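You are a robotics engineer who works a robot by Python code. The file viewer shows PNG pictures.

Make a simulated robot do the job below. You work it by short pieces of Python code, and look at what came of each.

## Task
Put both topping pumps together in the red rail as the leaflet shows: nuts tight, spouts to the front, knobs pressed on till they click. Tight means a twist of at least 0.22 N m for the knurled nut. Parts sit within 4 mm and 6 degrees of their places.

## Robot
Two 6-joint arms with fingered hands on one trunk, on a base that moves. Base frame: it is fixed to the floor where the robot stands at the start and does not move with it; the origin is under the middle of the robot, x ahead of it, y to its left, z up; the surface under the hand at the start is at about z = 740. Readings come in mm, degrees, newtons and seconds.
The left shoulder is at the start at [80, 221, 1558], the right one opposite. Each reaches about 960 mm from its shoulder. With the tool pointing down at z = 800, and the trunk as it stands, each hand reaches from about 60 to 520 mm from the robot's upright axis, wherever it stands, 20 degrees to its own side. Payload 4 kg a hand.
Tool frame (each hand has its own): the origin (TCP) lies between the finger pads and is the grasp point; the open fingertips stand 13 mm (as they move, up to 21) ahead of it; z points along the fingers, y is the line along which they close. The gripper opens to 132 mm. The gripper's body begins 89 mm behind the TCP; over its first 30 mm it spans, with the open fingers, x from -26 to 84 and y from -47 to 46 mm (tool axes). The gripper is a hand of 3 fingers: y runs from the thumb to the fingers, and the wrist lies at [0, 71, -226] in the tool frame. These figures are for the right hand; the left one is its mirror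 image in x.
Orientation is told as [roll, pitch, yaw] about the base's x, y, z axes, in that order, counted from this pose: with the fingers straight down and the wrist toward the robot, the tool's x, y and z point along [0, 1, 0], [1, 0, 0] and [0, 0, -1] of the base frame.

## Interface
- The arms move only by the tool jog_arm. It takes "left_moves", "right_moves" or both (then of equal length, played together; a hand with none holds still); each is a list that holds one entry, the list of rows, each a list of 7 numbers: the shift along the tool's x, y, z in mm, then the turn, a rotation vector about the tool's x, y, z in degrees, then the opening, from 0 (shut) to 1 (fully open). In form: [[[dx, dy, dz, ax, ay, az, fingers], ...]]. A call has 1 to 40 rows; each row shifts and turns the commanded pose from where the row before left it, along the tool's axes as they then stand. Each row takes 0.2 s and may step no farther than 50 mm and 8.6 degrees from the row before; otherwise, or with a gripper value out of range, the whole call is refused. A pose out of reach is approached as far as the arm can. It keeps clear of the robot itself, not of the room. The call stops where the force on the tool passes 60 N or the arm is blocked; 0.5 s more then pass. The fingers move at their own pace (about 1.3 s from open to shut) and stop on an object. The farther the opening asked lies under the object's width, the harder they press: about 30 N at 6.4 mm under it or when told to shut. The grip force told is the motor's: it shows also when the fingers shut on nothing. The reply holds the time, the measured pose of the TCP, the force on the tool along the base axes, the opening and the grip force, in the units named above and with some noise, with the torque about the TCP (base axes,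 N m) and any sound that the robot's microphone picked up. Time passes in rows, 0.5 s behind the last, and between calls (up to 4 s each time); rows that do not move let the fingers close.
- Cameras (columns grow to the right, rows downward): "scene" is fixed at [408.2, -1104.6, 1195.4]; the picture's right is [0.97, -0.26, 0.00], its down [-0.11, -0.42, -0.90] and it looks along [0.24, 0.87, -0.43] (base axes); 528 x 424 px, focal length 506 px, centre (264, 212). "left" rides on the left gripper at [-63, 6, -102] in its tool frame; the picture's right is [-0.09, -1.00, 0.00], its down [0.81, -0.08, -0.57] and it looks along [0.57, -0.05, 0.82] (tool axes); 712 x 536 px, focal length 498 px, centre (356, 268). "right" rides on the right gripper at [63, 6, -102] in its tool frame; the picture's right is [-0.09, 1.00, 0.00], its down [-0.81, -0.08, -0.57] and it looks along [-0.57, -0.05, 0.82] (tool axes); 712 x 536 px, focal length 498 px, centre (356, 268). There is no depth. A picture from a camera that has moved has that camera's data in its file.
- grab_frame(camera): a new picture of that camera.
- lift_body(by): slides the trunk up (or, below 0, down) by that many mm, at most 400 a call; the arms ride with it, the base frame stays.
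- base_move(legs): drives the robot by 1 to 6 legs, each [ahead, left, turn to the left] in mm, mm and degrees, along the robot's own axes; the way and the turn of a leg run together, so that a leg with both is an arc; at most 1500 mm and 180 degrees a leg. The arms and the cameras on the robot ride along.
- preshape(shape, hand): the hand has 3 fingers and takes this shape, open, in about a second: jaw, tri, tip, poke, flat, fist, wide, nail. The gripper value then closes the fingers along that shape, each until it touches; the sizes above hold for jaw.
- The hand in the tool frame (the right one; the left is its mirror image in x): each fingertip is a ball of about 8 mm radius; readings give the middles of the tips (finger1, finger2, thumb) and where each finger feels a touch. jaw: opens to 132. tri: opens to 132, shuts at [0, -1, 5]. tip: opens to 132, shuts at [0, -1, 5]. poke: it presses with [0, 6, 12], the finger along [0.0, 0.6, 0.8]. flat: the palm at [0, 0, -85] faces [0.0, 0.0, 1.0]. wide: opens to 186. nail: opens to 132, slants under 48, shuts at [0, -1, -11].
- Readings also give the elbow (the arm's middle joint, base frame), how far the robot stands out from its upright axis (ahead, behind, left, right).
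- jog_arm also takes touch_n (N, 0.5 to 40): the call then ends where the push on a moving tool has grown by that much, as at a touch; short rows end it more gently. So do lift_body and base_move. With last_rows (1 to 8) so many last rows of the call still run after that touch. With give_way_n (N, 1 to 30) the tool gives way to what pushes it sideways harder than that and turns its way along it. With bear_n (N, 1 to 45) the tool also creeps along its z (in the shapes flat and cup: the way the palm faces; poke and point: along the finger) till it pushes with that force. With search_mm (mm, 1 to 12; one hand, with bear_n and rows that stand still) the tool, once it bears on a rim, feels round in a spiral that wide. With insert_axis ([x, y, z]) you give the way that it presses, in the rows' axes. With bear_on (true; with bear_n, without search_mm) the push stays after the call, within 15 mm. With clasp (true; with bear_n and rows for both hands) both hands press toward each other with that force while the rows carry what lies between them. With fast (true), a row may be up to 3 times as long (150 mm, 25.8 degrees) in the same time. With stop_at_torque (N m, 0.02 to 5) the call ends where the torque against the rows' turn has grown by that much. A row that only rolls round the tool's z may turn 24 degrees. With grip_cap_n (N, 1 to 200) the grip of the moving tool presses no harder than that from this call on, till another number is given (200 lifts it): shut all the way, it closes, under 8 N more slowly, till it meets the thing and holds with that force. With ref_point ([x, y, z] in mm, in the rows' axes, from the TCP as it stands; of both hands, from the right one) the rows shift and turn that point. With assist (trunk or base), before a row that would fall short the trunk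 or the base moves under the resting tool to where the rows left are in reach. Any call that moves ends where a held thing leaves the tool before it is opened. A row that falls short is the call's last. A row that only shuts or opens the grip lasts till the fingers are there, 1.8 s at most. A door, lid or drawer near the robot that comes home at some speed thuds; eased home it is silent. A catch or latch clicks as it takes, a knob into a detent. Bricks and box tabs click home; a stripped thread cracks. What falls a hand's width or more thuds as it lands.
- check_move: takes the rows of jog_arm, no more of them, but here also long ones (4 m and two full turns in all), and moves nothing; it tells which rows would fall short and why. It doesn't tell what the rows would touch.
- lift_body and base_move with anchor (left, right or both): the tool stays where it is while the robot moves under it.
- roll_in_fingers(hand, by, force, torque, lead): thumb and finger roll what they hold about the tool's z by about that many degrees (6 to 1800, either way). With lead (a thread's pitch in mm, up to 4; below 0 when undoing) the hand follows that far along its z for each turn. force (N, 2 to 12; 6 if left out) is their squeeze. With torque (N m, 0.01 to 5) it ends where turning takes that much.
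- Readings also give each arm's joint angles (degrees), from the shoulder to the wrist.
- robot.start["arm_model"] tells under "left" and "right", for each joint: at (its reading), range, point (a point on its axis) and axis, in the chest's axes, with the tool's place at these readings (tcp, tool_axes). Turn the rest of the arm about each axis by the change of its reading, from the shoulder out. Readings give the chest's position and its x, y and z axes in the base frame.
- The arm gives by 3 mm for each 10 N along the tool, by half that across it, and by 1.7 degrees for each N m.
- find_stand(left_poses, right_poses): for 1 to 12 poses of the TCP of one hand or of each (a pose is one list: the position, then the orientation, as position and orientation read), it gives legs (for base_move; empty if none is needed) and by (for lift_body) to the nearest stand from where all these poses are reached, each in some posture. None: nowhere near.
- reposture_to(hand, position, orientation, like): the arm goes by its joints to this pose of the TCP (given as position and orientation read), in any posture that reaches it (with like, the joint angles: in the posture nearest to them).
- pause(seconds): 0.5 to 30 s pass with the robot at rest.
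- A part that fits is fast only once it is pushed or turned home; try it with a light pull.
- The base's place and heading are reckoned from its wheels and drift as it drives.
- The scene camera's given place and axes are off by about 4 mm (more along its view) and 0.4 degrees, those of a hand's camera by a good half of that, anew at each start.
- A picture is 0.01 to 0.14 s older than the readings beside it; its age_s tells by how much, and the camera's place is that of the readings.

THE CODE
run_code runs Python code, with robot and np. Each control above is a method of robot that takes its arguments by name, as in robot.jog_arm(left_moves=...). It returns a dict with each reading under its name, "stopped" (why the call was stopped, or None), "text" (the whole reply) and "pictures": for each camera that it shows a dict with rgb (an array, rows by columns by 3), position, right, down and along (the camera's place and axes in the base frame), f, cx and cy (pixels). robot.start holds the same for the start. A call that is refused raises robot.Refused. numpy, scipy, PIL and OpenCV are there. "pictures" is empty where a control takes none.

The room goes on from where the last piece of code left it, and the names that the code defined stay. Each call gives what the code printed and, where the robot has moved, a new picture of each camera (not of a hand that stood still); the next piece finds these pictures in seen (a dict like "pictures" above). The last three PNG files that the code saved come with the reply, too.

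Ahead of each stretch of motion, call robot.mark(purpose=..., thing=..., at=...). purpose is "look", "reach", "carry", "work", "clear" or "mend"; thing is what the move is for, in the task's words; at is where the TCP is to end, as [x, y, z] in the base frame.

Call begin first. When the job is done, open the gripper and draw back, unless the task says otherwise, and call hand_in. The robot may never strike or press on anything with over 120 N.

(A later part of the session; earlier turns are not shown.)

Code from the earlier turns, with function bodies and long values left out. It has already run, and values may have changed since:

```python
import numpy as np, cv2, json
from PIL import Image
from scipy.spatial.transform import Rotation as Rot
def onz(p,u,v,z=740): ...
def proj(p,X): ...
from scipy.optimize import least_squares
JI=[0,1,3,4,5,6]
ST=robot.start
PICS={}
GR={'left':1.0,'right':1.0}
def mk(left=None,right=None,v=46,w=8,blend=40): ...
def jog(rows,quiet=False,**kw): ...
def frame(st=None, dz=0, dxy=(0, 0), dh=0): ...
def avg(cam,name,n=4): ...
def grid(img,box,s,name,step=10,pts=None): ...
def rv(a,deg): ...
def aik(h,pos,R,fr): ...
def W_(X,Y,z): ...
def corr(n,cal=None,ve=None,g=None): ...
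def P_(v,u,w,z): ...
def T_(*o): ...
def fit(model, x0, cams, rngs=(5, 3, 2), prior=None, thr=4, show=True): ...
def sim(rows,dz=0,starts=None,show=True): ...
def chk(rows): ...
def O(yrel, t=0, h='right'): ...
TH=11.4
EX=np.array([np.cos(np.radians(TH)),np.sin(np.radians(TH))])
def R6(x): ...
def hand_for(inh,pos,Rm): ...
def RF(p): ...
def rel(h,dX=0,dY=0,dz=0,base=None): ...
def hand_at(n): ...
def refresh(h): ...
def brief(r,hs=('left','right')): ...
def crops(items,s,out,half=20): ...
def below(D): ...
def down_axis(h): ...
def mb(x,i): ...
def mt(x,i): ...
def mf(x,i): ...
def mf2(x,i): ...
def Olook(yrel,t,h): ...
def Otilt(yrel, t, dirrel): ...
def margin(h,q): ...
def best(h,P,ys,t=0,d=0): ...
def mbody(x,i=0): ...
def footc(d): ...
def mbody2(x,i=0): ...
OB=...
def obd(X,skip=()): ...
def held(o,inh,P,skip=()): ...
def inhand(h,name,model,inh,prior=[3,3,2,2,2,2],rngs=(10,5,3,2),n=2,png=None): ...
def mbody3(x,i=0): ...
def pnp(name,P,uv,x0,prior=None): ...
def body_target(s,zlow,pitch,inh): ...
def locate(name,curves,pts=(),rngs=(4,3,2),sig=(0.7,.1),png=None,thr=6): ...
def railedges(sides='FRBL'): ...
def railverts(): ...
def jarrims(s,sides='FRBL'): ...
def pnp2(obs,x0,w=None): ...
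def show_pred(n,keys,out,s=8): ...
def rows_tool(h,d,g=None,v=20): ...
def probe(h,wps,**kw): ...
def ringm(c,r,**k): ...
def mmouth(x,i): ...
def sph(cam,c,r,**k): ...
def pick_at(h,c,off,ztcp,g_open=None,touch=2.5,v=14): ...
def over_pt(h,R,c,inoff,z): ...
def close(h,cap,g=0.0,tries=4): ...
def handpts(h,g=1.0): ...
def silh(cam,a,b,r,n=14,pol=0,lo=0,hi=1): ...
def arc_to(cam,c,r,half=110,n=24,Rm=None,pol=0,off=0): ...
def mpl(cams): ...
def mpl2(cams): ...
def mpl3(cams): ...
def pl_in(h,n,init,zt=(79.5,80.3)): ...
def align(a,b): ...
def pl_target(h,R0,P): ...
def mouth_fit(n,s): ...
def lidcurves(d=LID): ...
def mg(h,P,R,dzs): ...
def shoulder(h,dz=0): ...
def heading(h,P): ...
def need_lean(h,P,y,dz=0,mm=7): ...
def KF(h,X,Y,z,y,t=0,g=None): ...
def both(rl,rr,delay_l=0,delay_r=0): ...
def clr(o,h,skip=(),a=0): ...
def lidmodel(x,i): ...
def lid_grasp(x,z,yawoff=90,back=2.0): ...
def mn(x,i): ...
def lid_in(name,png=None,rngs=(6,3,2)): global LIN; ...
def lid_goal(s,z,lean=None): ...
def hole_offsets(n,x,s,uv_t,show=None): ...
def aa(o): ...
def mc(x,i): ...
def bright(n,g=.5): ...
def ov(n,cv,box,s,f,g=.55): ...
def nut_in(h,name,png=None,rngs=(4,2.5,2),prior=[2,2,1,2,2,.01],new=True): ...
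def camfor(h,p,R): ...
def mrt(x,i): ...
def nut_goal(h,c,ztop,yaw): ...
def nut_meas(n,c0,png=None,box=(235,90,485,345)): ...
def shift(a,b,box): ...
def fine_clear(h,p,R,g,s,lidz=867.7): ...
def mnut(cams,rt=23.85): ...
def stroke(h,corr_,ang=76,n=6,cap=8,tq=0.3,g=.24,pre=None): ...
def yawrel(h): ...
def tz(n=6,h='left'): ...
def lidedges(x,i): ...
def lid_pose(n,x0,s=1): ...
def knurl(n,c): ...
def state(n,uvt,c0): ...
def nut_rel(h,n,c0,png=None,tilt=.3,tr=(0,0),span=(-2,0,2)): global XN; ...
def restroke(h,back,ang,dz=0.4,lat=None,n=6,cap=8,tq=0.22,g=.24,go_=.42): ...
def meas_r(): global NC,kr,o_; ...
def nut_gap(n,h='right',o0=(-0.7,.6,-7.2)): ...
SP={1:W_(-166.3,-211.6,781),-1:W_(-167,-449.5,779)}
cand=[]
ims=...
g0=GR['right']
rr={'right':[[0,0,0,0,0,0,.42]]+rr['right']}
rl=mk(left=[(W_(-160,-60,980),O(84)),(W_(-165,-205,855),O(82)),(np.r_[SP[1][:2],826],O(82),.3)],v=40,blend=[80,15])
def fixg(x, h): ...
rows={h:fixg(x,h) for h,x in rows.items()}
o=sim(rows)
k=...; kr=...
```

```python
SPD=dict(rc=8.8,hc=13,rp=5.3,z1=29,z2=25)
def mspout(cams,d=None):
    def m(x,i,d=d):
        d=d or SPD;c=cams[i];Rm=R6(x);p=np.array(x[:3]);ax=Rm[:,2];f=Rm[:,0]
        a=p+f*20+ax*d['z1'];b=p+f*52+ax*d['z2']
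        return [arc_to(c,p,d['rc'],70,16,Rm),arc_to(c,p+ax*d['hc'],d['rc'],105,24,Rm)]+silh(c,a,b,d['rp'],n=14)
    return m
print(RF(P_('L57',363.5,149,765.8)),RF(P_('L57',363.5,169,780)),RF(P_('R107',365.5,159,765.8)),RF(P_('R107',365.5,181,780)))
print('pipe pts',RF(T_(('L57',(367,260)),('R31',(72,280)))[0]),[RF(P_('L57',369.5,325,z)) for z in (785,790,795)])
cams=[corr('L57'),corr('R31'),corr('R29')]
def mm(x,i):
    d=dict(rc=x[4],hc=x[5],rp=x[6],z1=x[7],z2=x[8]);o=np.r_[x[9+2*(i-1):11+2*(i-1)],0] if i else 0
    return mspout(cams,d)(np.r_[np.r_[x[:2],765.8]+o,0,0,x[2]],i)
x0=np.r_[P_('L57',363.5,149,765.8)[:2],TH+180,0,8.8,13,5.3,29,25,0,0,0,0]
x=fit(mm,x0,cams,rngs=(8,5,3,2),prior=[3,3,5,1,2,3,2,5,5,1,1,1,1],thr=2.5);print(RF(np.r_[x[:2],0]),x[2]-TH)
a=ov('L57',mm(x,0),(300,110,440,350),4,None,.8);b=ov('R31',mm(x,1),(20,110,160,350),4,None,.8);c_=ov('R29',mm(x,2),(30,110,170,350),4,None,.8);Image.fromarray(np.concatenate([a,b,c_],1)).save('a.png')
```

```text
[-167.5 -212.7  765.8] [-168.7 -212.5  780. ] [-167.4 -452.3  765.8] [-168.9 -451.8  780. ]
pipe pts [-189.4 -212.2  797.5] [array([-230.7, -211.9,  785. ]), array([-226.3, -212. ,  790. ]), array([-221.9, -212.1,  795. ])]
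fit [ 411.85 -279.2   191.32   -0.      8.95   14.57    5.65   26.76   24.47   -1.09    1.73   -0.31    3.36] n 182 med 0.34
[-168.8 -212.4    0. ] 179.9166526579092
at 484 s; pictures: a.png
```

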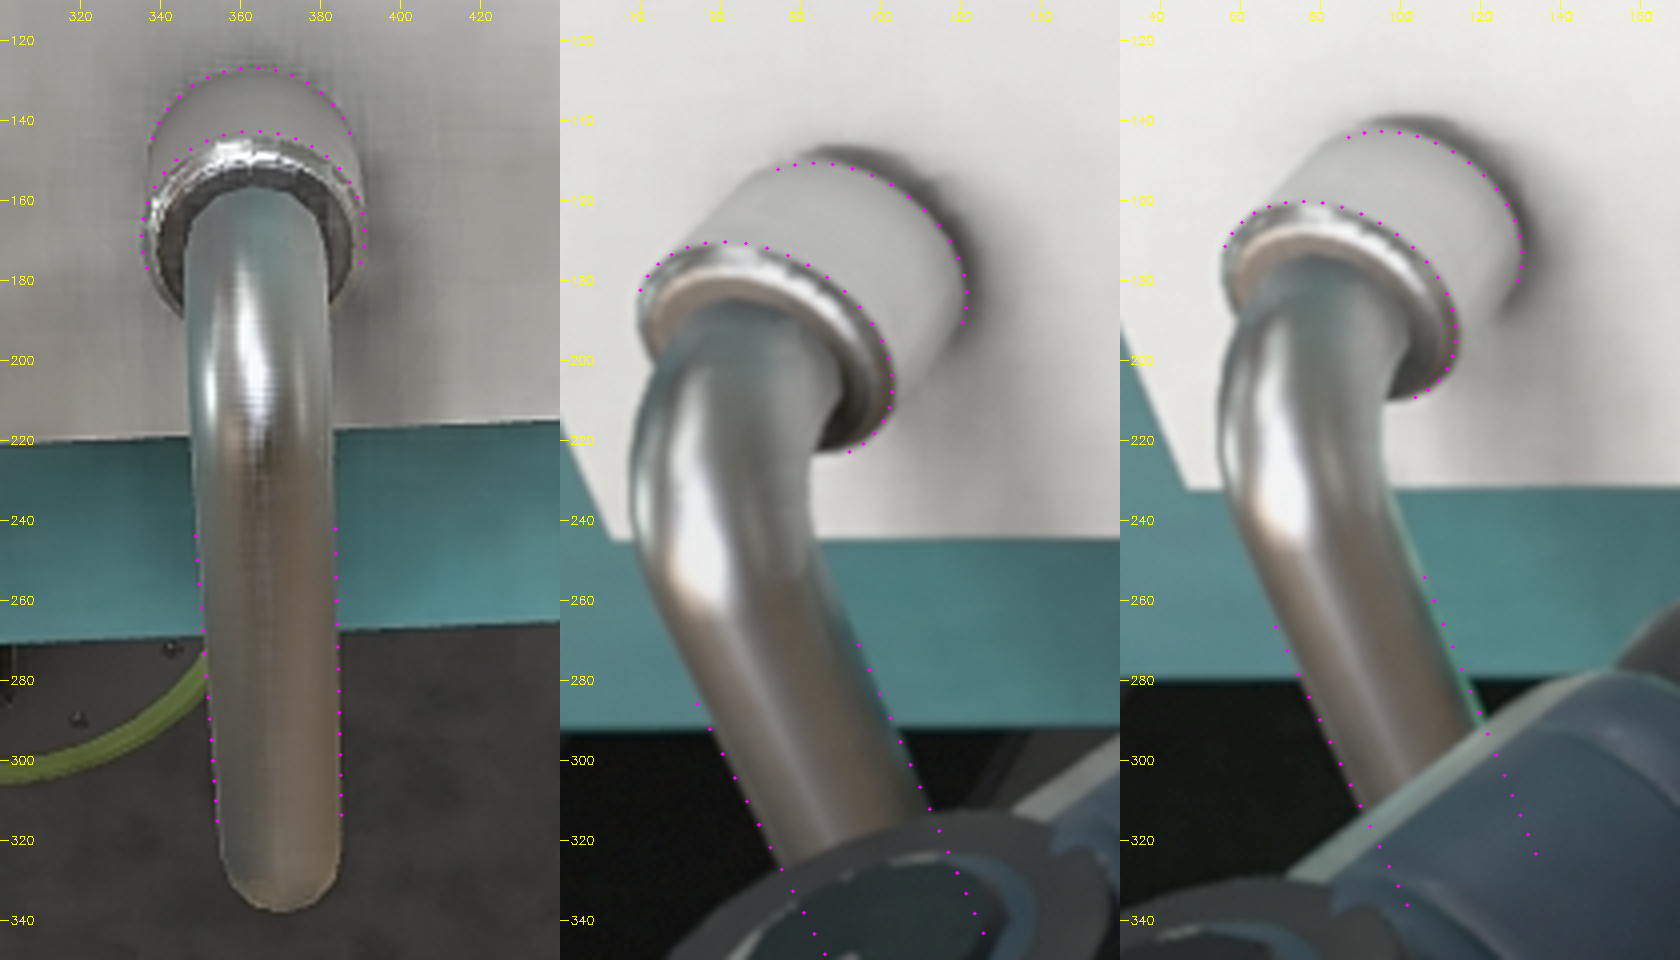

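```python
SPD=dict(rc=8.85,hc=14.8,rp=5.5,z1=27,z2=24.6)
XS={}
def sp_fit(n,x0,prior=[3,3,1,.3,.3,4],rngs=(8,4,2)):
    cam=corr(n);return fit(mspout([cam]),x0,[cam],rngs=rngs,prior=prior,thr=2.5,show=False)
XS['left']=sp_fit('L57',np.r_[W_(-168.5,-212.4,765.8),0,0,TH+180]);XS['right']=sp_fit('R107',np.r_[W_(-168.4,-452,765.8),0,0,TH+180])
W={}
for h,y in (('left',82),('right',-97)):
    x=XS[h];print(h,RF(x[:3]),x[3:5],x[5]-TH);R=O(y);p=np.r_[x[:2],x[2]+14.6]-R@[0,3,0];W[h]=[(p+[0,0,24],R),(p,R,.22)]
rows=mk(W['left'],W['right'],v=10,blend=6);rows={h:fixg(x,h) for h,x in rows.items()}
if chk(rows):
    r=jog(rows,touch_n=3);avg('right',f'R{kr}',4);avg('left',f'L{k}',4);ims=[]
    for h,n in (('right',f'R{kr}'),('left',f'L{k}')):
        x=XS[h]=sp_fit(n,XS[h]);t,R=hand_at(n);print(n,RF(x[:3]),round(x[5]-TH,1),'in tool',R.T@(x[:3]-t),ST[h+'_fingertips']);ims.append(ov(n,mspout([corr(n)])(x,0),(270,130,470,460),3,None,.8))
    kr+=1;k+=1;Image.fromarray(np.concatenate(ims,1)).save('a.png')
```

```text
left [-165.8 -212.6  772.6] [-0.1  8.7] 179.61349642522867
right [-169.6 -451.6  768.2] [-1.2  3.4] 179.0660158478171
5 rows: every row is in reach
left fingertips at the last pose, as now bent (base frame): [[426.0, -252.0, 780.0], [402.0, -253.0, 780.0], [417.0, -308.0, 782.0]]
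right fingertips at the last pose, as now bent (base frame): [[473.0, -538.0, 778.0], [449.0, -540.0, 778.0], [456.0, -483.0, 779.0]]
t 486.2 stopped: None
  left [ 415.5 -280.1  786.2] rail [-165.4 -214.   786.2] [ 0.4 -0.3 93.7] F [0.9, 0.5, 0.0] T [0.01, 0.01, -0.01] w 30.6 gf 0.1 q [-66, 10, 56, 32, -32, 131]
  right [ 459.1 -512.   783.7] rail [-168.5 -450.   783.7] [ -0.1  -0.2 -85.5] F [0.5, -0.2, 0.2] T [-0.03, -0.01, 0.02] w 29.8 gf 0.1 q [59, 1, 66, 21, -101, 30]
R108 [-167.3 -452.1  770.8] 178.5 in tool [ 1.5  1.9 12.8] [[12.1, 22.8, 6.2], [-11.8, 22.9, 5.7], [0.0, -25.0, 4.6]]
L58 [-164.8 -211.7  771.6] 179.4 in tool [-0.3  2.3 14.6] [[-11.6, 24.6, 4.8], [11.7, 23.3, 5.1], [-0.3, -24.4, 4.1]]
at 486 s; pictures: scene, right, left, a.png
```

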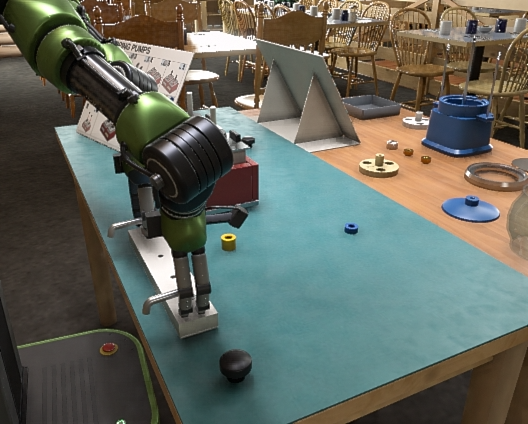

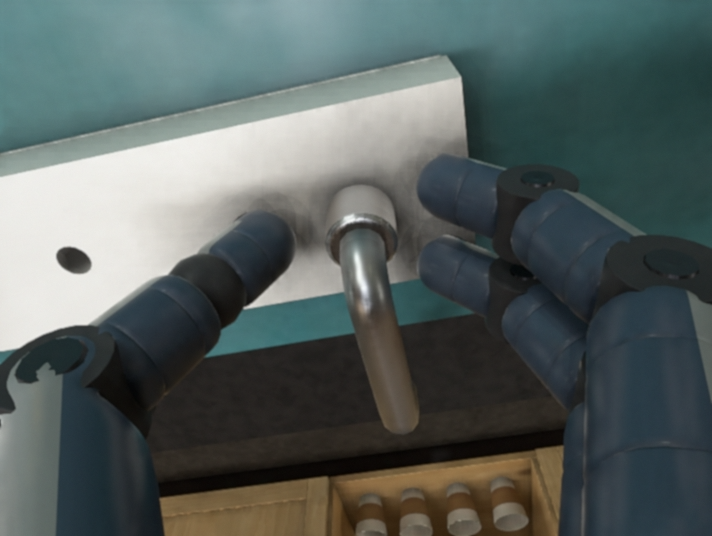

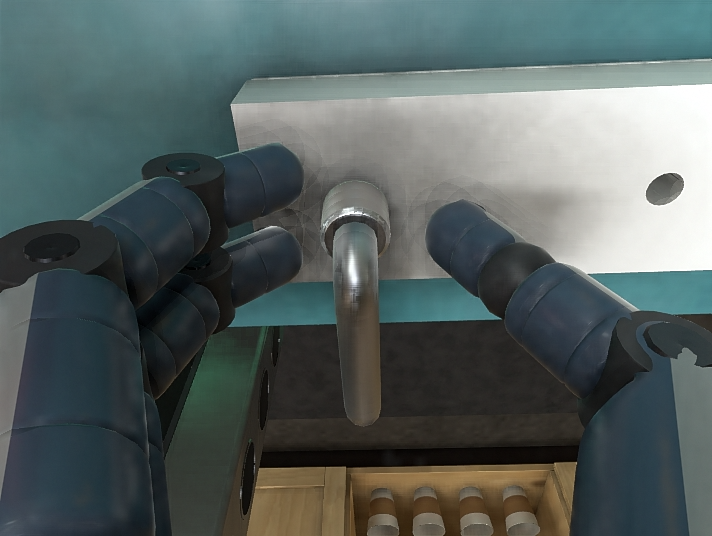

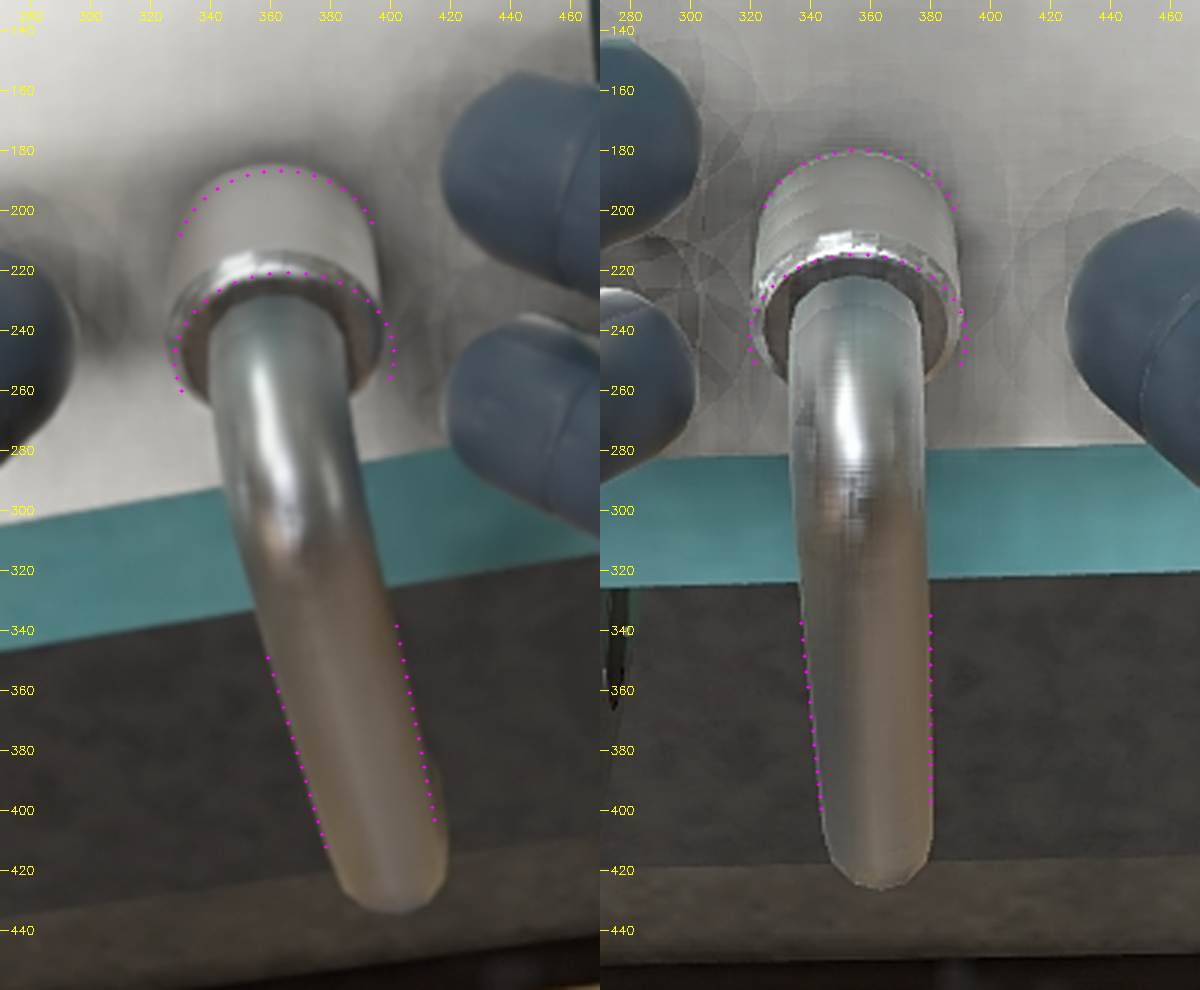

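```python
def mspout(cams,d=None):
    def m(x,i,d=d):
        d=d or SPD;c=cams[i];Rm=R6(x);p=np.array(x[:3]);ax=Rm[:,2];f=Rm[:,0]
        a=p+f*20+ax*d['z1'];b=p+f*56+ax*d['z2']
        return [arc_to(c,p,d['rc'],65,16,Rm),arc_to(c,p+ax*d['hc'],d['rc'],60,16,Rm),arc_to(c,p+ax*d['hc'],d['rc'],14,6,Rm,off=105),arc_to(c,p+ax*d['hc'],d['rc'],14,6,Rm,off=-105),arc_to(c,p+ax*d['ht'],d['rt'],70,16,Rm),arc_to(c,p+ax*d['ht'],d['rp'],50,10,Rm)]+silh(c,a,b,d['rp'],n=14)
    return m
for n,pts in (('L57',[(363.5,127.5),(363.5,145),(363.5,152.5),(363.5,157)]),('L58',[(355,180.5),(355,206.5),(355,216),(355,222.5)])):
    print(n,[RF(P_(n,*uv,z)).round(1).tolist() for uv,z in zip(pts,(765.8,779,780.5,780.5))])
print([RF(T_(('L57',a),('L58',b))[0]).round(1).tolist() for a,b in zip([(363.5,127.5),(363.5,145),(363.5,152.5),(363.5,157),(263,64.5),(286.5,221)],[(355,180.5),(355,206.5),(355,216),(355,222.5),(231,104),(268,283)])][:5])
cams=[corr('L57'),corr('L58')]
def mm(x,i):
    d=dict(rc=x[4],hc=x[5],rp=x[6],z1=x[7],z2=x[7]-2.5,ht=x[8],rt=x[9]);o=np.r_[x[10:12],0]*i
    return mspout(cams,d)(np.r_[x[:3]+o,0,0,x[3]],i)
x=fit(mm,np.r_[W_(-168,-212.2,766.3),TH+179.7,8.7,13.4,5.3,28,14.8,7.5,0,0],cams,rngs=(4,3,2),prior=[3,3,1,5,1,2,1,5,2,1,.7,.7],thr=2.5);print(RF(x[:3]),x[3]-TH)
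a=ov('L57',mm(x,0),(290,110,440,440),3,None,.8);b=ov('L58',mm(x,1),(290,110,440,440),3,None,.8);Image.fromarray(np.concatenate([a,b],1)).save('a.png')
```

```text
L57 [[-160.0, -213.0, 765.8], [-161.1, -212.8, 779.0], [-162.9, -212.7, 780.5], [-164.4, -212.7, 780.5]]
L58 [[-159.4, -211.5, 765.8], [-160.2, -211.6, 779.0], [-162.1, -211.5, 780.5], [-163.9, -211.5, 780.5]]
[[-160.6, -212.2, 763.7], [-162.4, -212.1, 775.2], [-164.3, -212.1, 776.8], [-164.9, -212.0, 779.1], [-138.1, -182.0, 765.0]]
fit [ 413.16 -279.16  766.18  190.92    8.09   15.94    5.98   20.     16.73    6.91    0.27    1.44] n 180 med 0.48
[-167.5 -212.6  766.2] 179.5173445119716
at 486 s; pictures: a.png
```

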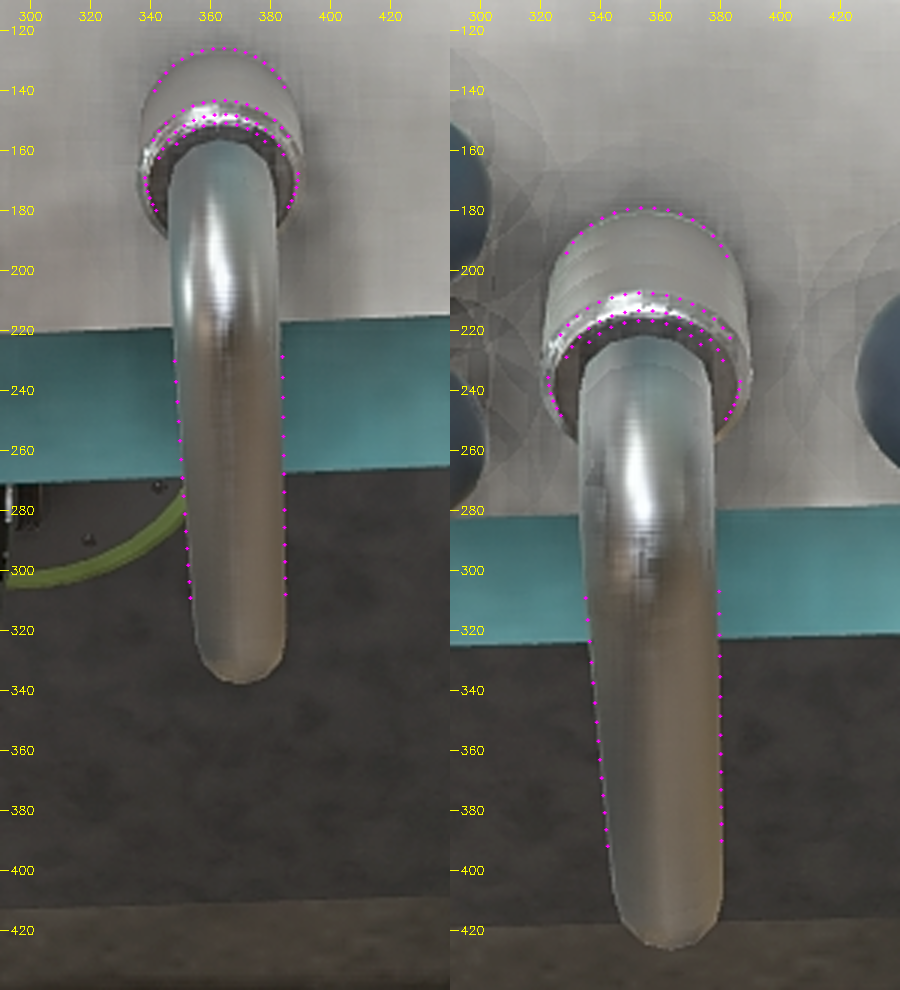

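```python
SPD=dict(rc=8.87,hc=14.6,rp=5.55,z1=28,z2=25.5,ht=16.2,rt=7.0)
ims=[]
for h,n,c in (('right','R108',(-169.3,-451.8)),('left','L58',(-168.4,-211.5))):
    cam=corr(n);x=fit(mspout([cam]),np.r_[W_(*c,765.8),0,0,TH+179.5],[cam],rngs=(3,2,2),prior=[2,2,.02,.02,.02,4],thr=2.5);XS[h]=x
    t,R=hand_at(n);print(n,RF(x[:3]),round(x[5]-TH,1),'in tool',R.T@(x[:3]-t));ims.append(ov(n,mspout([cam])(x,0),(290,150,450,450),3.5,None,.8))
Image.fromarray(np.concatenate(ims,1)).save('a.png')
```

```text
fit [ 458.26 -513.46  765.81    0.      0.01  191.22] n 91 med 0.53
R108 [-169.6 -451.2  765.8] 179.8 in tool [-0.9  1.3 17.9]
fit [ 412.11 -278.11  765.8    -0.      0.01  191.2 ] n 82 med 0.29
L58 [-168.3 -211.4  765.8] 179.8 in tool [ 3.1  2.1 20.4]
at 486 s; pictures: a.png
```

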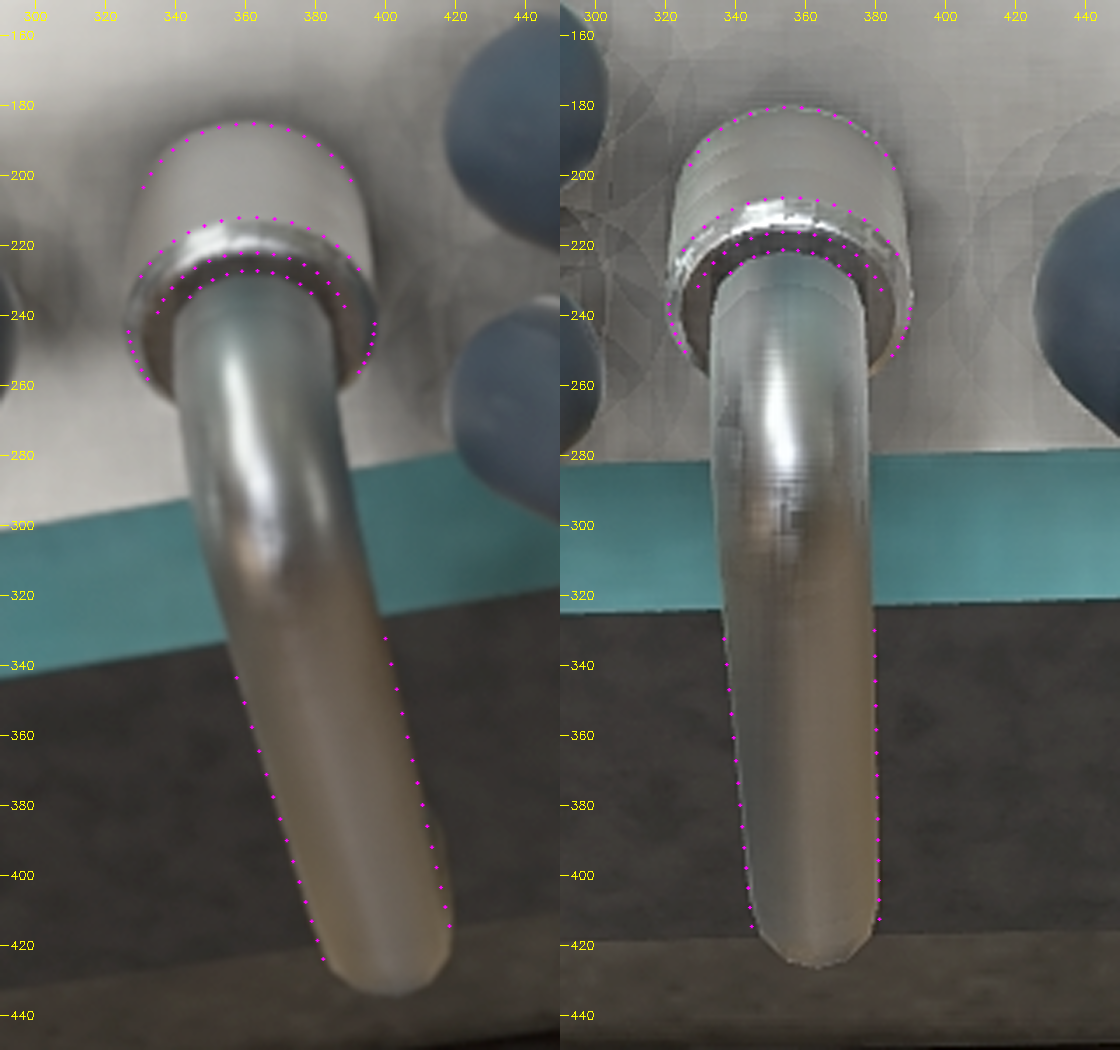

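```python
gR,gL=GR['right'],GR['left']
rows={'right':[[-.1,-1.2,1.6,0,0,0,gR],[-.1,-1.1,1.6,0,0,0,.17],[0,0,0,0,0,0,0],[0,0,0,0,0,0,0]],'left':[[1.2,-.35,2.9,0,0,0,gL],[1.2,-.35,2.8,0,0,0,.17],[0,0,0,0,0,0,0],[0,0,0,0,0,0,0]]}
r=jog(rows,grip_cap_n=8);print(r['left_fingertips'],r['right_fingertips'])
SIN={}
def sp_in(h,prior=[2,2,.4,2,2,4],png=None,x0=None,rngs=(5,3,2)):
    global k,kr
    if h=='left': n=f'L{k}';k+=1
    else: n=f'R{kr}';kr+=1
    avg(h,n,4);t,R=hand_at(n);cam=corr(n)
    if x0 is None: x0=np.r_[t+R@SIN[h][0],Rot.from_matrix(R@SIN[h][1]).as_euler('xyz',degrees=True)]
    x=fit(mspout([cam]),x0,[cam],rngs=rngs,prior=prior,thr=2.5,show=False);SIN[h]=(R.T@(x[:3]-t),R.T@R6(x))
    print(n,'spout',RF(x[:3]),'tilt',x[3:5].round(1),'dir',round((x[5]-TH)%360,1),'in tool',SIN[h][0],(SIN[h][1][:,2]*57.3).round(1))
    return x,n,ov(n,mspout([cam])(x,0),(290,150,450,470),3.3,png,.8)
a=sp_in('right',x0=XS['right'],prior=[2,2,.1,1,1,4]);b=sp_in('left',x0=XS['left'],prior=[2,2,.1,1,1,4]);Image.fromarray(np.concatenate([a[2],b[2]],1)).save('a.png')
```

```text
t 488.6 stopped: None
  right [ 459.9 -510.1  779.7] rail [-167.3 -448.2  779.7] [ -0.   -0.2 -85.5] F [1.0, -0.3, 1.3] T [-0.01, -0.02, 0.0] w 14.4 gf 5.7 q [59, 1, 66, 21, -100, 30]
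  left [ 412.8 -280.8  780.9] rail [-168.2 -214.2  780.9] [ 0.4 -0.3 93.8] F [-0.7, -0.3, 0.6] T [0.02, -0.01, 0.0] w 14.5 gf 8.0 q [-66, 10, 53, 32, -31, 130]
  > left_touch: [[-7.4, 8.8, 4.5], [6.6, 8.3, 4.4], [-0.1, -5.6, 3.3]]
  > right_touch: [[7.5, 9.3, 7.2], [-6.2, 6.9, 4.1], [0.1, -5.5, 3.1]]
[[-12.2, 14.1, 5.1], [12.3, 13.3, 4.4], [-0.4, -12.8, 3.0]] [[11.9, 14.3, 5.3], [-12.7, 12.1, 4.9], [-0.2, -14.2, 2.9]]
R109 spout [-168.  -450.7  765.6] tilt [-1.   1.3] dir 181.8 in tool [-0.4  2.5 14.1] [ -1.1   1.3 -57.3]
L59 spout [-169.3 -211.5  765.8] tilt [ 0.8 -1.6] dir 182.5 in tool [ 1.4  2.4 15.2] [ -1.1   1.3 -57.3]
at 489 s; pictures: scene, right, left, a.png
```

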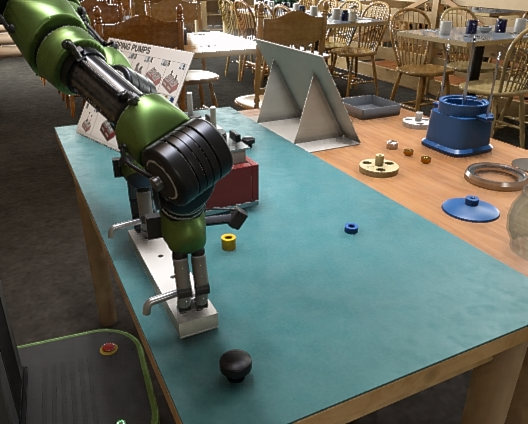

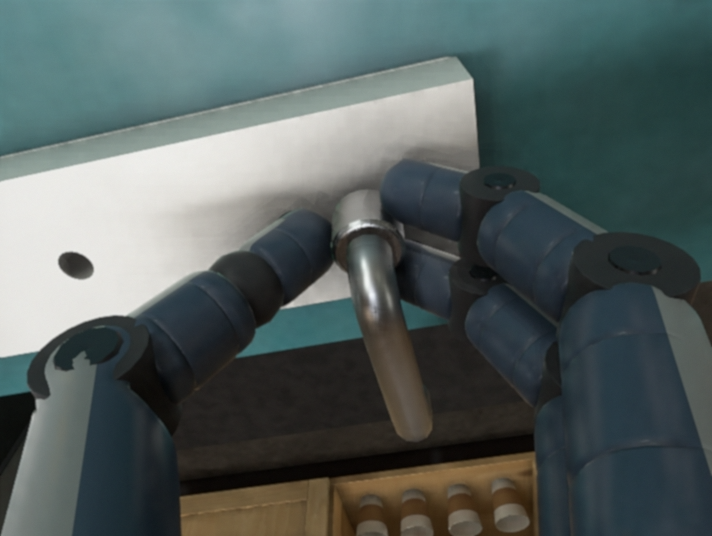

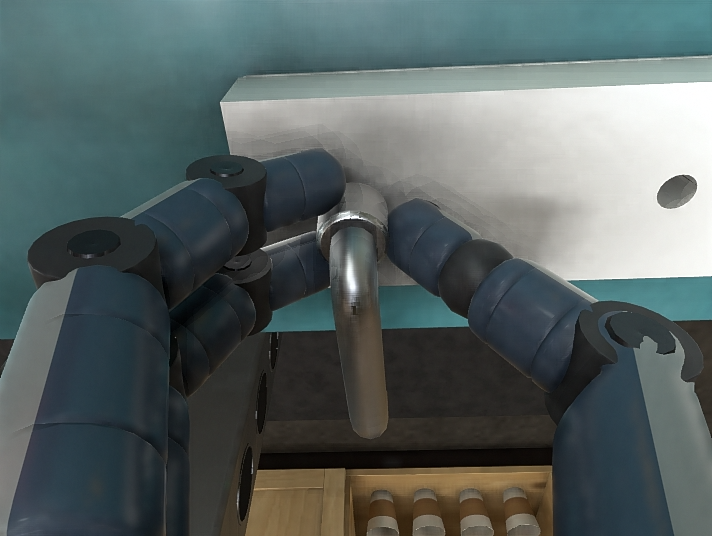

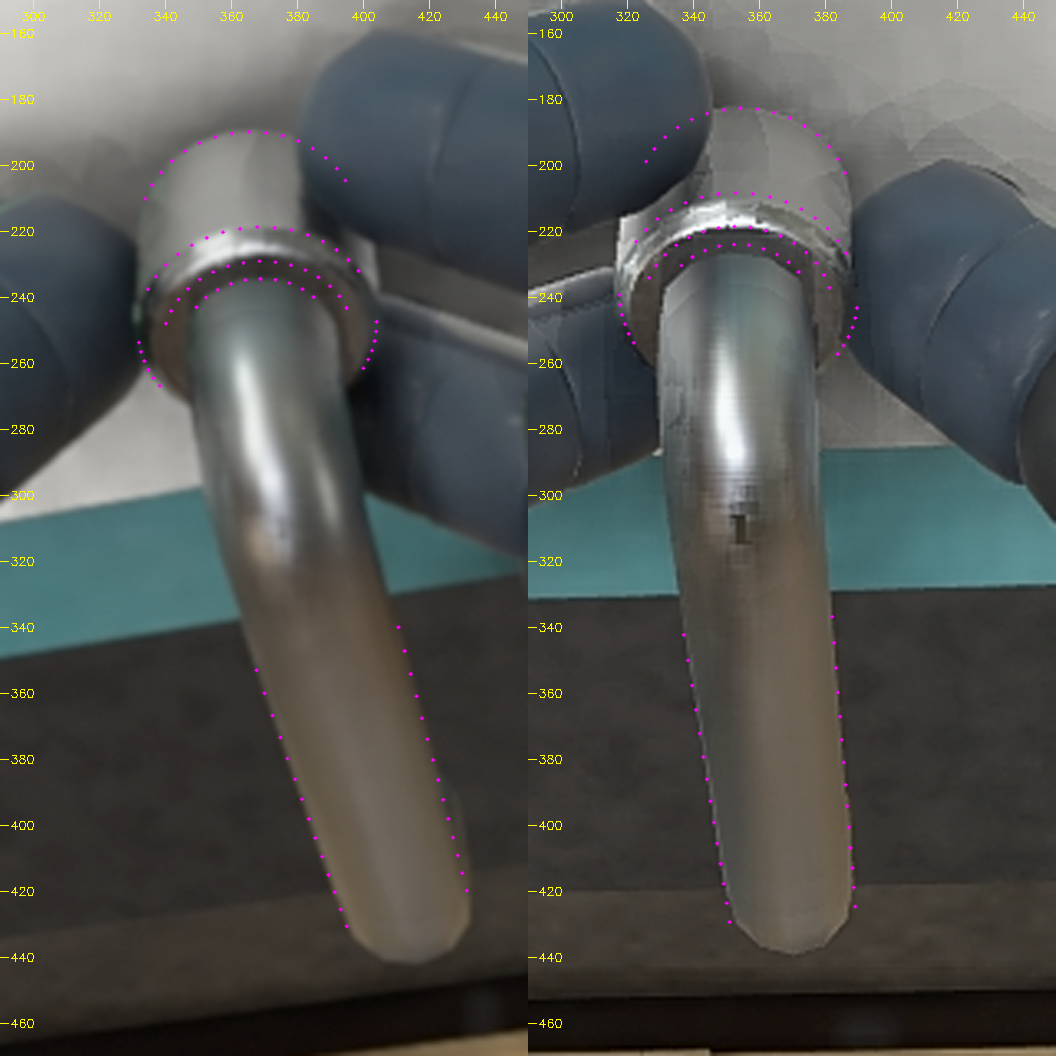

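```python
robot.mark(purpose='carry',thing='spouts',at=[float(v) for v in W_(-38,-72,909)])
rows=mk([(rel('left',dz=40),None)],[(rel('right',dz=40),None)],v=5)
rows={h:[[0,0,0,0,0,0,0]]+x for h,x in rows.items()}
r=jog(rows,touch_n=4);print(r['left_fingertips'],r['right_fingertips'])
a=sp_in('right',prior=[2,2,.5,4,4,4]);b=sp_in('left',prior=[2,2,.5,4,4,4]);Image.fromarray(np.concatenate([a[2],b[2]],1)).save('a.png')
avg('scene','S19',8);grid(PICS['S19']['rgb'],(95,180,235,340),7,'b.png',20)
```

```text
t 491.3 stopped: None
  left [ 412.5 -280.4  821.2] rail [-168.4 -213.7  821.2] [ 0.4 -0.3 93.8] F [0.5, -0.2, -0.2] T [0.01, -0.03, 0.01] w 11.6 gf 7.9 q [-66, 6, 66, 26, -39, 138]
  right [ 458.  -510.5  820.2] rail [-169.2 -448.3  820.2] [ -0.1  -0.2 -85.6] F [0.3, 0.3, 0.0] T [0.0, 0.01, -0.02] w 12.3 gf 5.3 q [59, -2, 76, 22, -107, 32]
  > left_touch: [[-7.0, 9.1, 5.3], [6.5, 8.5, 5.1], [0.4, -5.0, 3.4]]
  > right_touch: [[7.4, 9.6, 4.8], [-5.1, 7.1, 3.8], [-0.8, -6.3, 3.1]]
[[-11.6, 13.3, 5.2], [12.2, 13.2, 5.0], [-0.1, -11.3, 2.7]] [[12.0, 12.9, 5.5], [-11.6, 11.5, 3.7], [-0.2, -14.2, 2.9]]
R110 spout [-170.2 -450.3  805.3] tilt [-2.2  1.7] dir 183.1 in tool [-0.7  2.1 15. ] [ -1.4   2.6 -57.2]
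L60 spout [-169.8 -211.2  805.2] tilt [2.5 0. ] dir 182.9 in tool [ 1.6  2.2 16. ] [  0.8   2.7 -57.2]
at 491 s; pictures: scene, right, left, a.png, b.png
```

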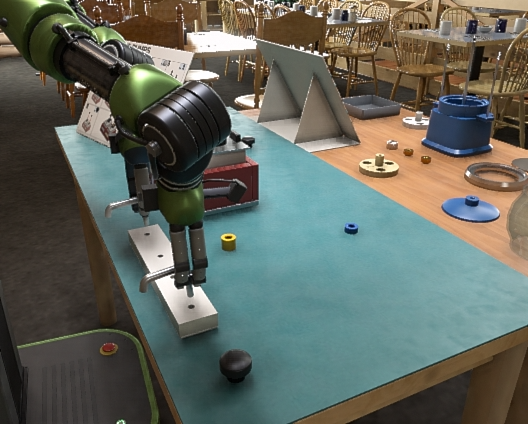

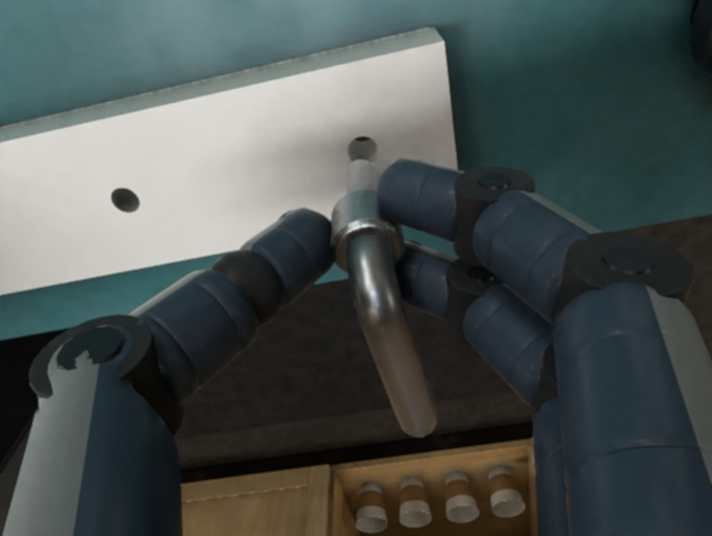

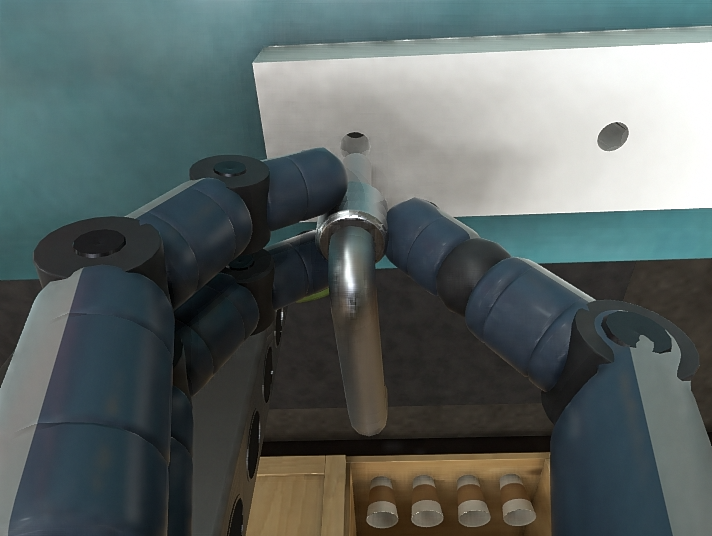

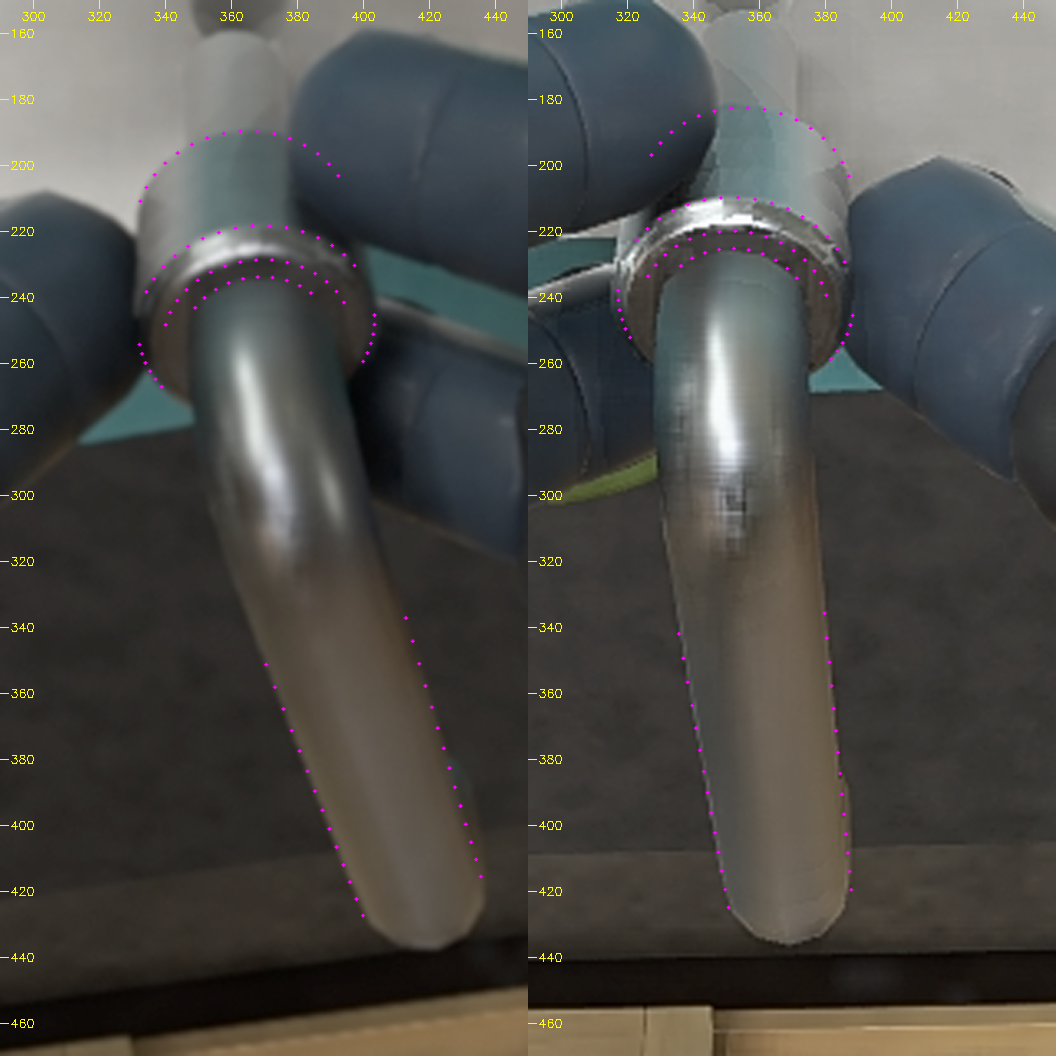

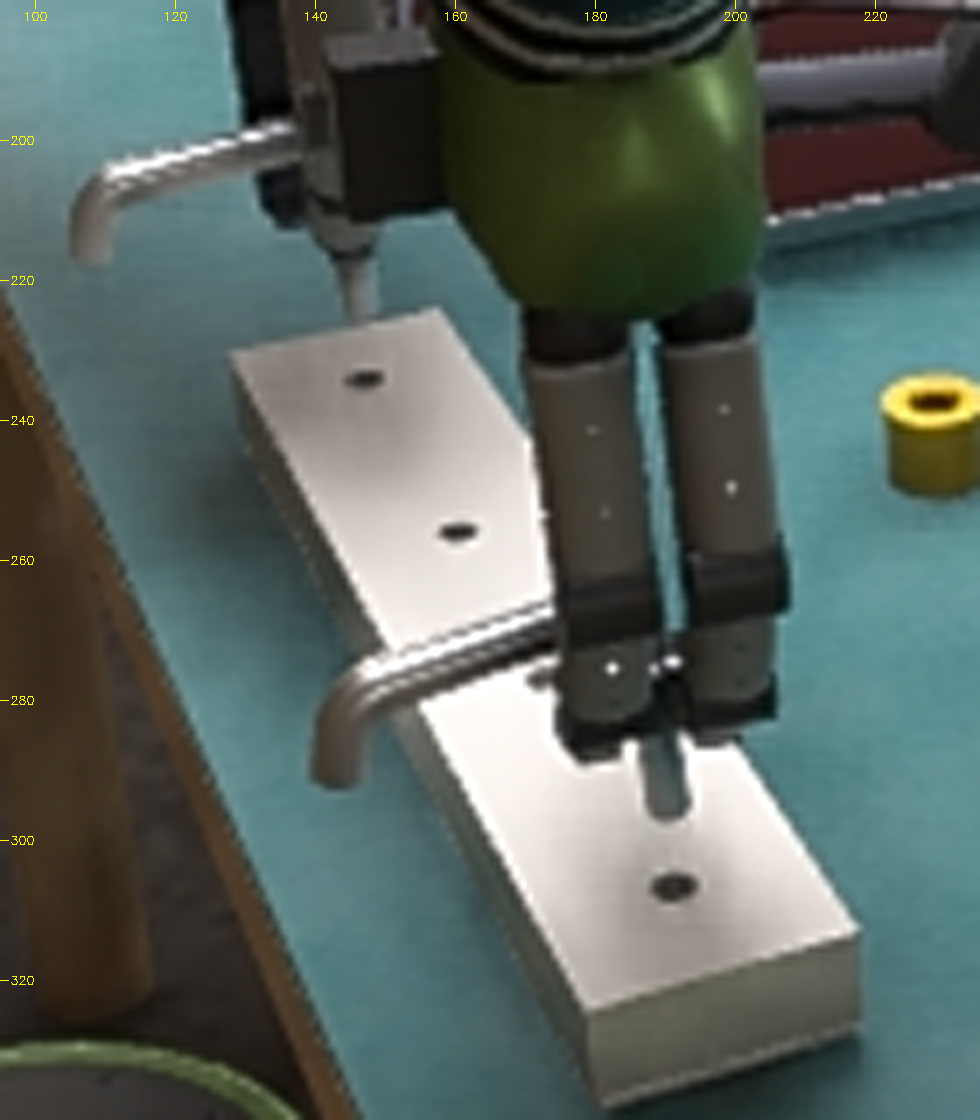

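```python
for h,n in (('right','R110'),('left','L60')):
    cam=corr(n);t,R=hand_at(n);p=t+R@SIN[h][0];Rm=R@SIN[h][1];ax=Rm[:,2]
    print(h,[(L_,proj(cam,arc_to(cam,p-ax*L_,4.7,1,3,Rm)[0][1]).round(1).tolist()) for L_ in (16,18,20,22,24)])
a=grid(PICS['R110']['rgb'],(325,125,405,215),8,None,10);b=grid(PICS['L60']['rgb'],(315,120,395,210),8,None,10);Image.fromarray(np.concatenate([a,b],1)).save('a.png')
TUBE={1:W_(-38.7,73.5,894.5),-1:W_(-38.7,-72.0,894.5)}
def sp_goal(h,c,zbot,dirrel=180): return hand_for(SIN[h],np.r_[c[:2],zbot],rv([0,0,1],TH+dirrel))
pl,Rl_=sp_goal('left',TUBE[1],925);pr,Rr_=sp_goal('right',TUBE[-1],925)
wl=[(W_(-160,-170,885),None),(W_(-125,-30,940),Rl_),(pl+[0,0,12],Rl_),(pl,Rl_)]
wr=[(W_(-120,-400,870),O(-106)),(W_(-55,-200,935),Rr_)]
rows=both(mk(left=wl,v=36,blend=[50,60,10]),mk(right=wr,v=30,blend=60),delay_r=2);o=sim(rows);print(aa(o));chk(rows)
SPP=np.array([[0,0,-20],[66,0,2],[66,0,25],[30,0,33]],float)
held(o['left'],SIN['left'],SPP,('spoutL','spoutR'));held(o['right'],SIN['right'],SPP,('spoutL','spoutR'))
```

```text
right [(16, [358.7, 177.2]), (18, [358.3, 174.2]), (20, [358.0, 171.2]), (22, [357.6, 168.3]), (24, [357.3, 165.5])]
left [(16, [360.3, 171.5]), (18, [360.7, 168.7]), (20, [361.0, 165.8]), (22, [361.2, 163.1]), (24, [361.5, 160.4])]
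left margin [32, 31, 31, 33, 36, 40, 38, 35, 34, 33, 29, 26, 27, 27] jump 8 leaflet 126 end q [-16. -16. 110.  37. -87. 101.]
right margin [7, 7, 7, 7, 7, 8, 9, 11, 13, 15, 17, 20, 21, 21] jump 7 leaflet 357 end q [  5. -17. 111.  37. -93.  92.]
arm-arm 95
[97, 95, 100, 112, 131, 150, 173, 191, 189, 185, 182, 170, 153, 144]
14 rows: every row is in reach
left fingertips at the last pose, as now bent (base frame): [[498.0, 37.0, 935.0], [474.0, 36.0, 936.0], [486.0, 11.0, 936.0]]
right fingertips at the last pose, as now bent (base frame): [[532.0, -256.0, 930.0], [508.0, -256.0, 931.0], [519.0, -229.0, 931.0]]
[('block', 31), ('block', 53), ('rail', 75), ('rail', 70), ('rail', 69), ('jarR', 66), ('jarR', 60), ('jarR', 53), ('jarL', 46), ('bodyL', 32), ('bodyL', 18), ('bodyL', 18), ('bodyL', 8), ('bodyL', 8)]
[('block', 19), ('block', 19), ('block', 27), ('block', 41), ('block', 58), ('block', 73), ('block', 87), ('block', 98), ('block', 110), ('yel', 117), ('rail', 120), ('rail', 101), ('jarR', 89), ('jarR', 82)]
at 491 s; pictures: scene, a.png
```

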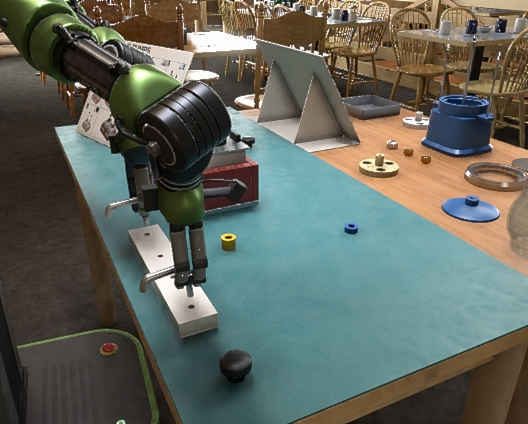

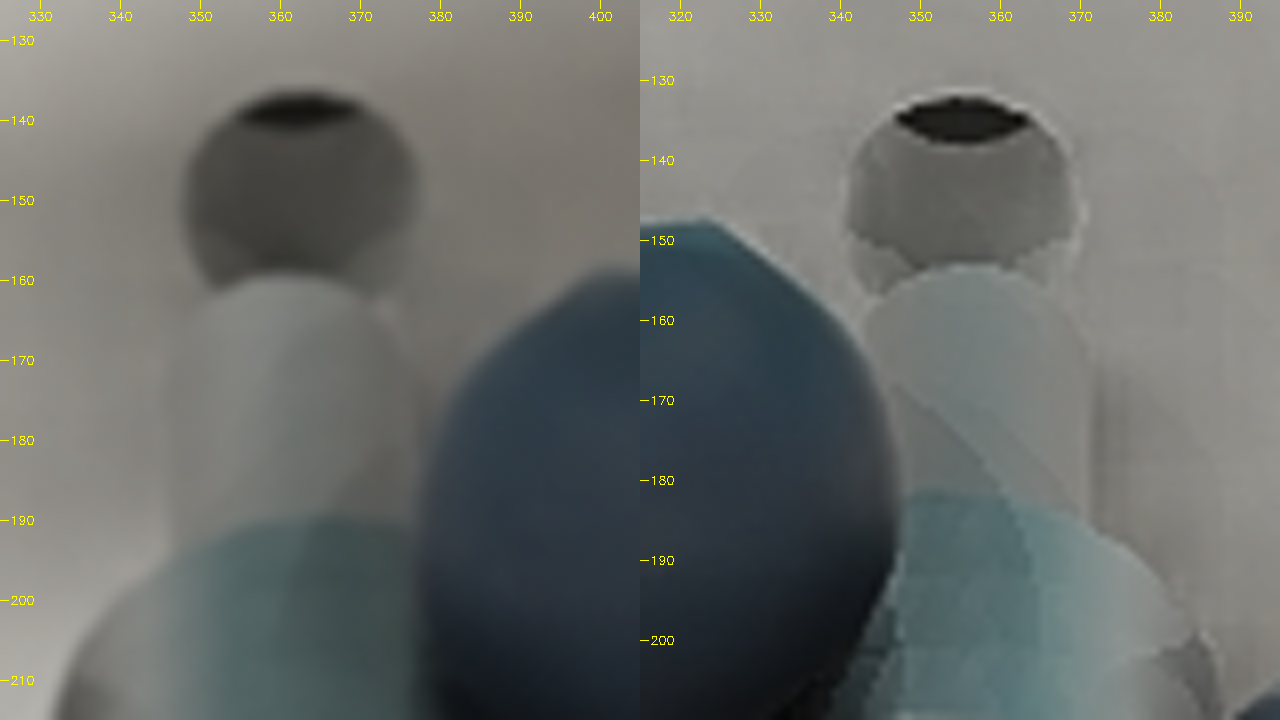

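```python
for h,n,uvh,uvb,uvt,sh,st in (('right','R110',(362.5,149.5),(362,141),(361,159),(191.3,306.6),(190.2,297.0)),('left','L60',(355.5,145),(355.5,138),(356,153),(147.0,234.2),(146.2,225.0))):
    cam=corr(n);H=onz(cam,*uvh,765.8);print(h,'hole',RF(H),'depth',[(D,proj(cam,arc_to(cam,H-[0,0,D],4.85,1,3,off=180)[0][1]).round(1).tolist()) for D in (18,22,26)])
    sc=corr('S19');e=np.array(sh)-proj(sc,H);print('  scene offset',e.round(1))
    def res(P): return np.r_[proj(cam,arc_to(cam,P,4.6,1,3)[0][1])-uvt,(proj(sc,arc_to(sc,P,4.2,1,3)[0][1])+e-st)*3]
    s=least_squares(res,H+[0,0,15]);t,R=hand_at(n);c=t+R@SIN[h][0];print('  tip',RF(s.x),s.fun.round(1),'collar foot',RF(c),'len',np.linalg.norm(c-s.x).round(1))
a=grid(PICS['S19']['rgb'],(175,270,205,315),20,None,5);b=grid(PICS['S19']['rgb'],(131,198,161,243),20,None,5);Image.fromarray(np.concatenate([a,b],1)).save('a.png')
```

```text
right hole [-166.5 -451.4  765.8] depth [(18, [362.2, 143.3]), (22, [362.0, 139.3]), (26, [361.9, 135.4])]
  scene offset [-0.1  0.1]
  tip [-166.5 -450.7  784.5] [-0.2  0.4  0.7  0.3] collar foot [-170.2 -450.3  805.3] len 21.1
left hole [-166.1 -210.9  765.8] depth [(18, [355.6, 139.1]), (22, [355.7, 135.2]), (26, [355.8, 131.4])]
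  scene offset [-0.3  0.3]
  tip [-165.3 -211.1  786.2] [-0.2  0.4  0.8  0.3] collar foot [-169.8 -211.2  805.2] len 19.5
at 491 s; pictures: a.png
```

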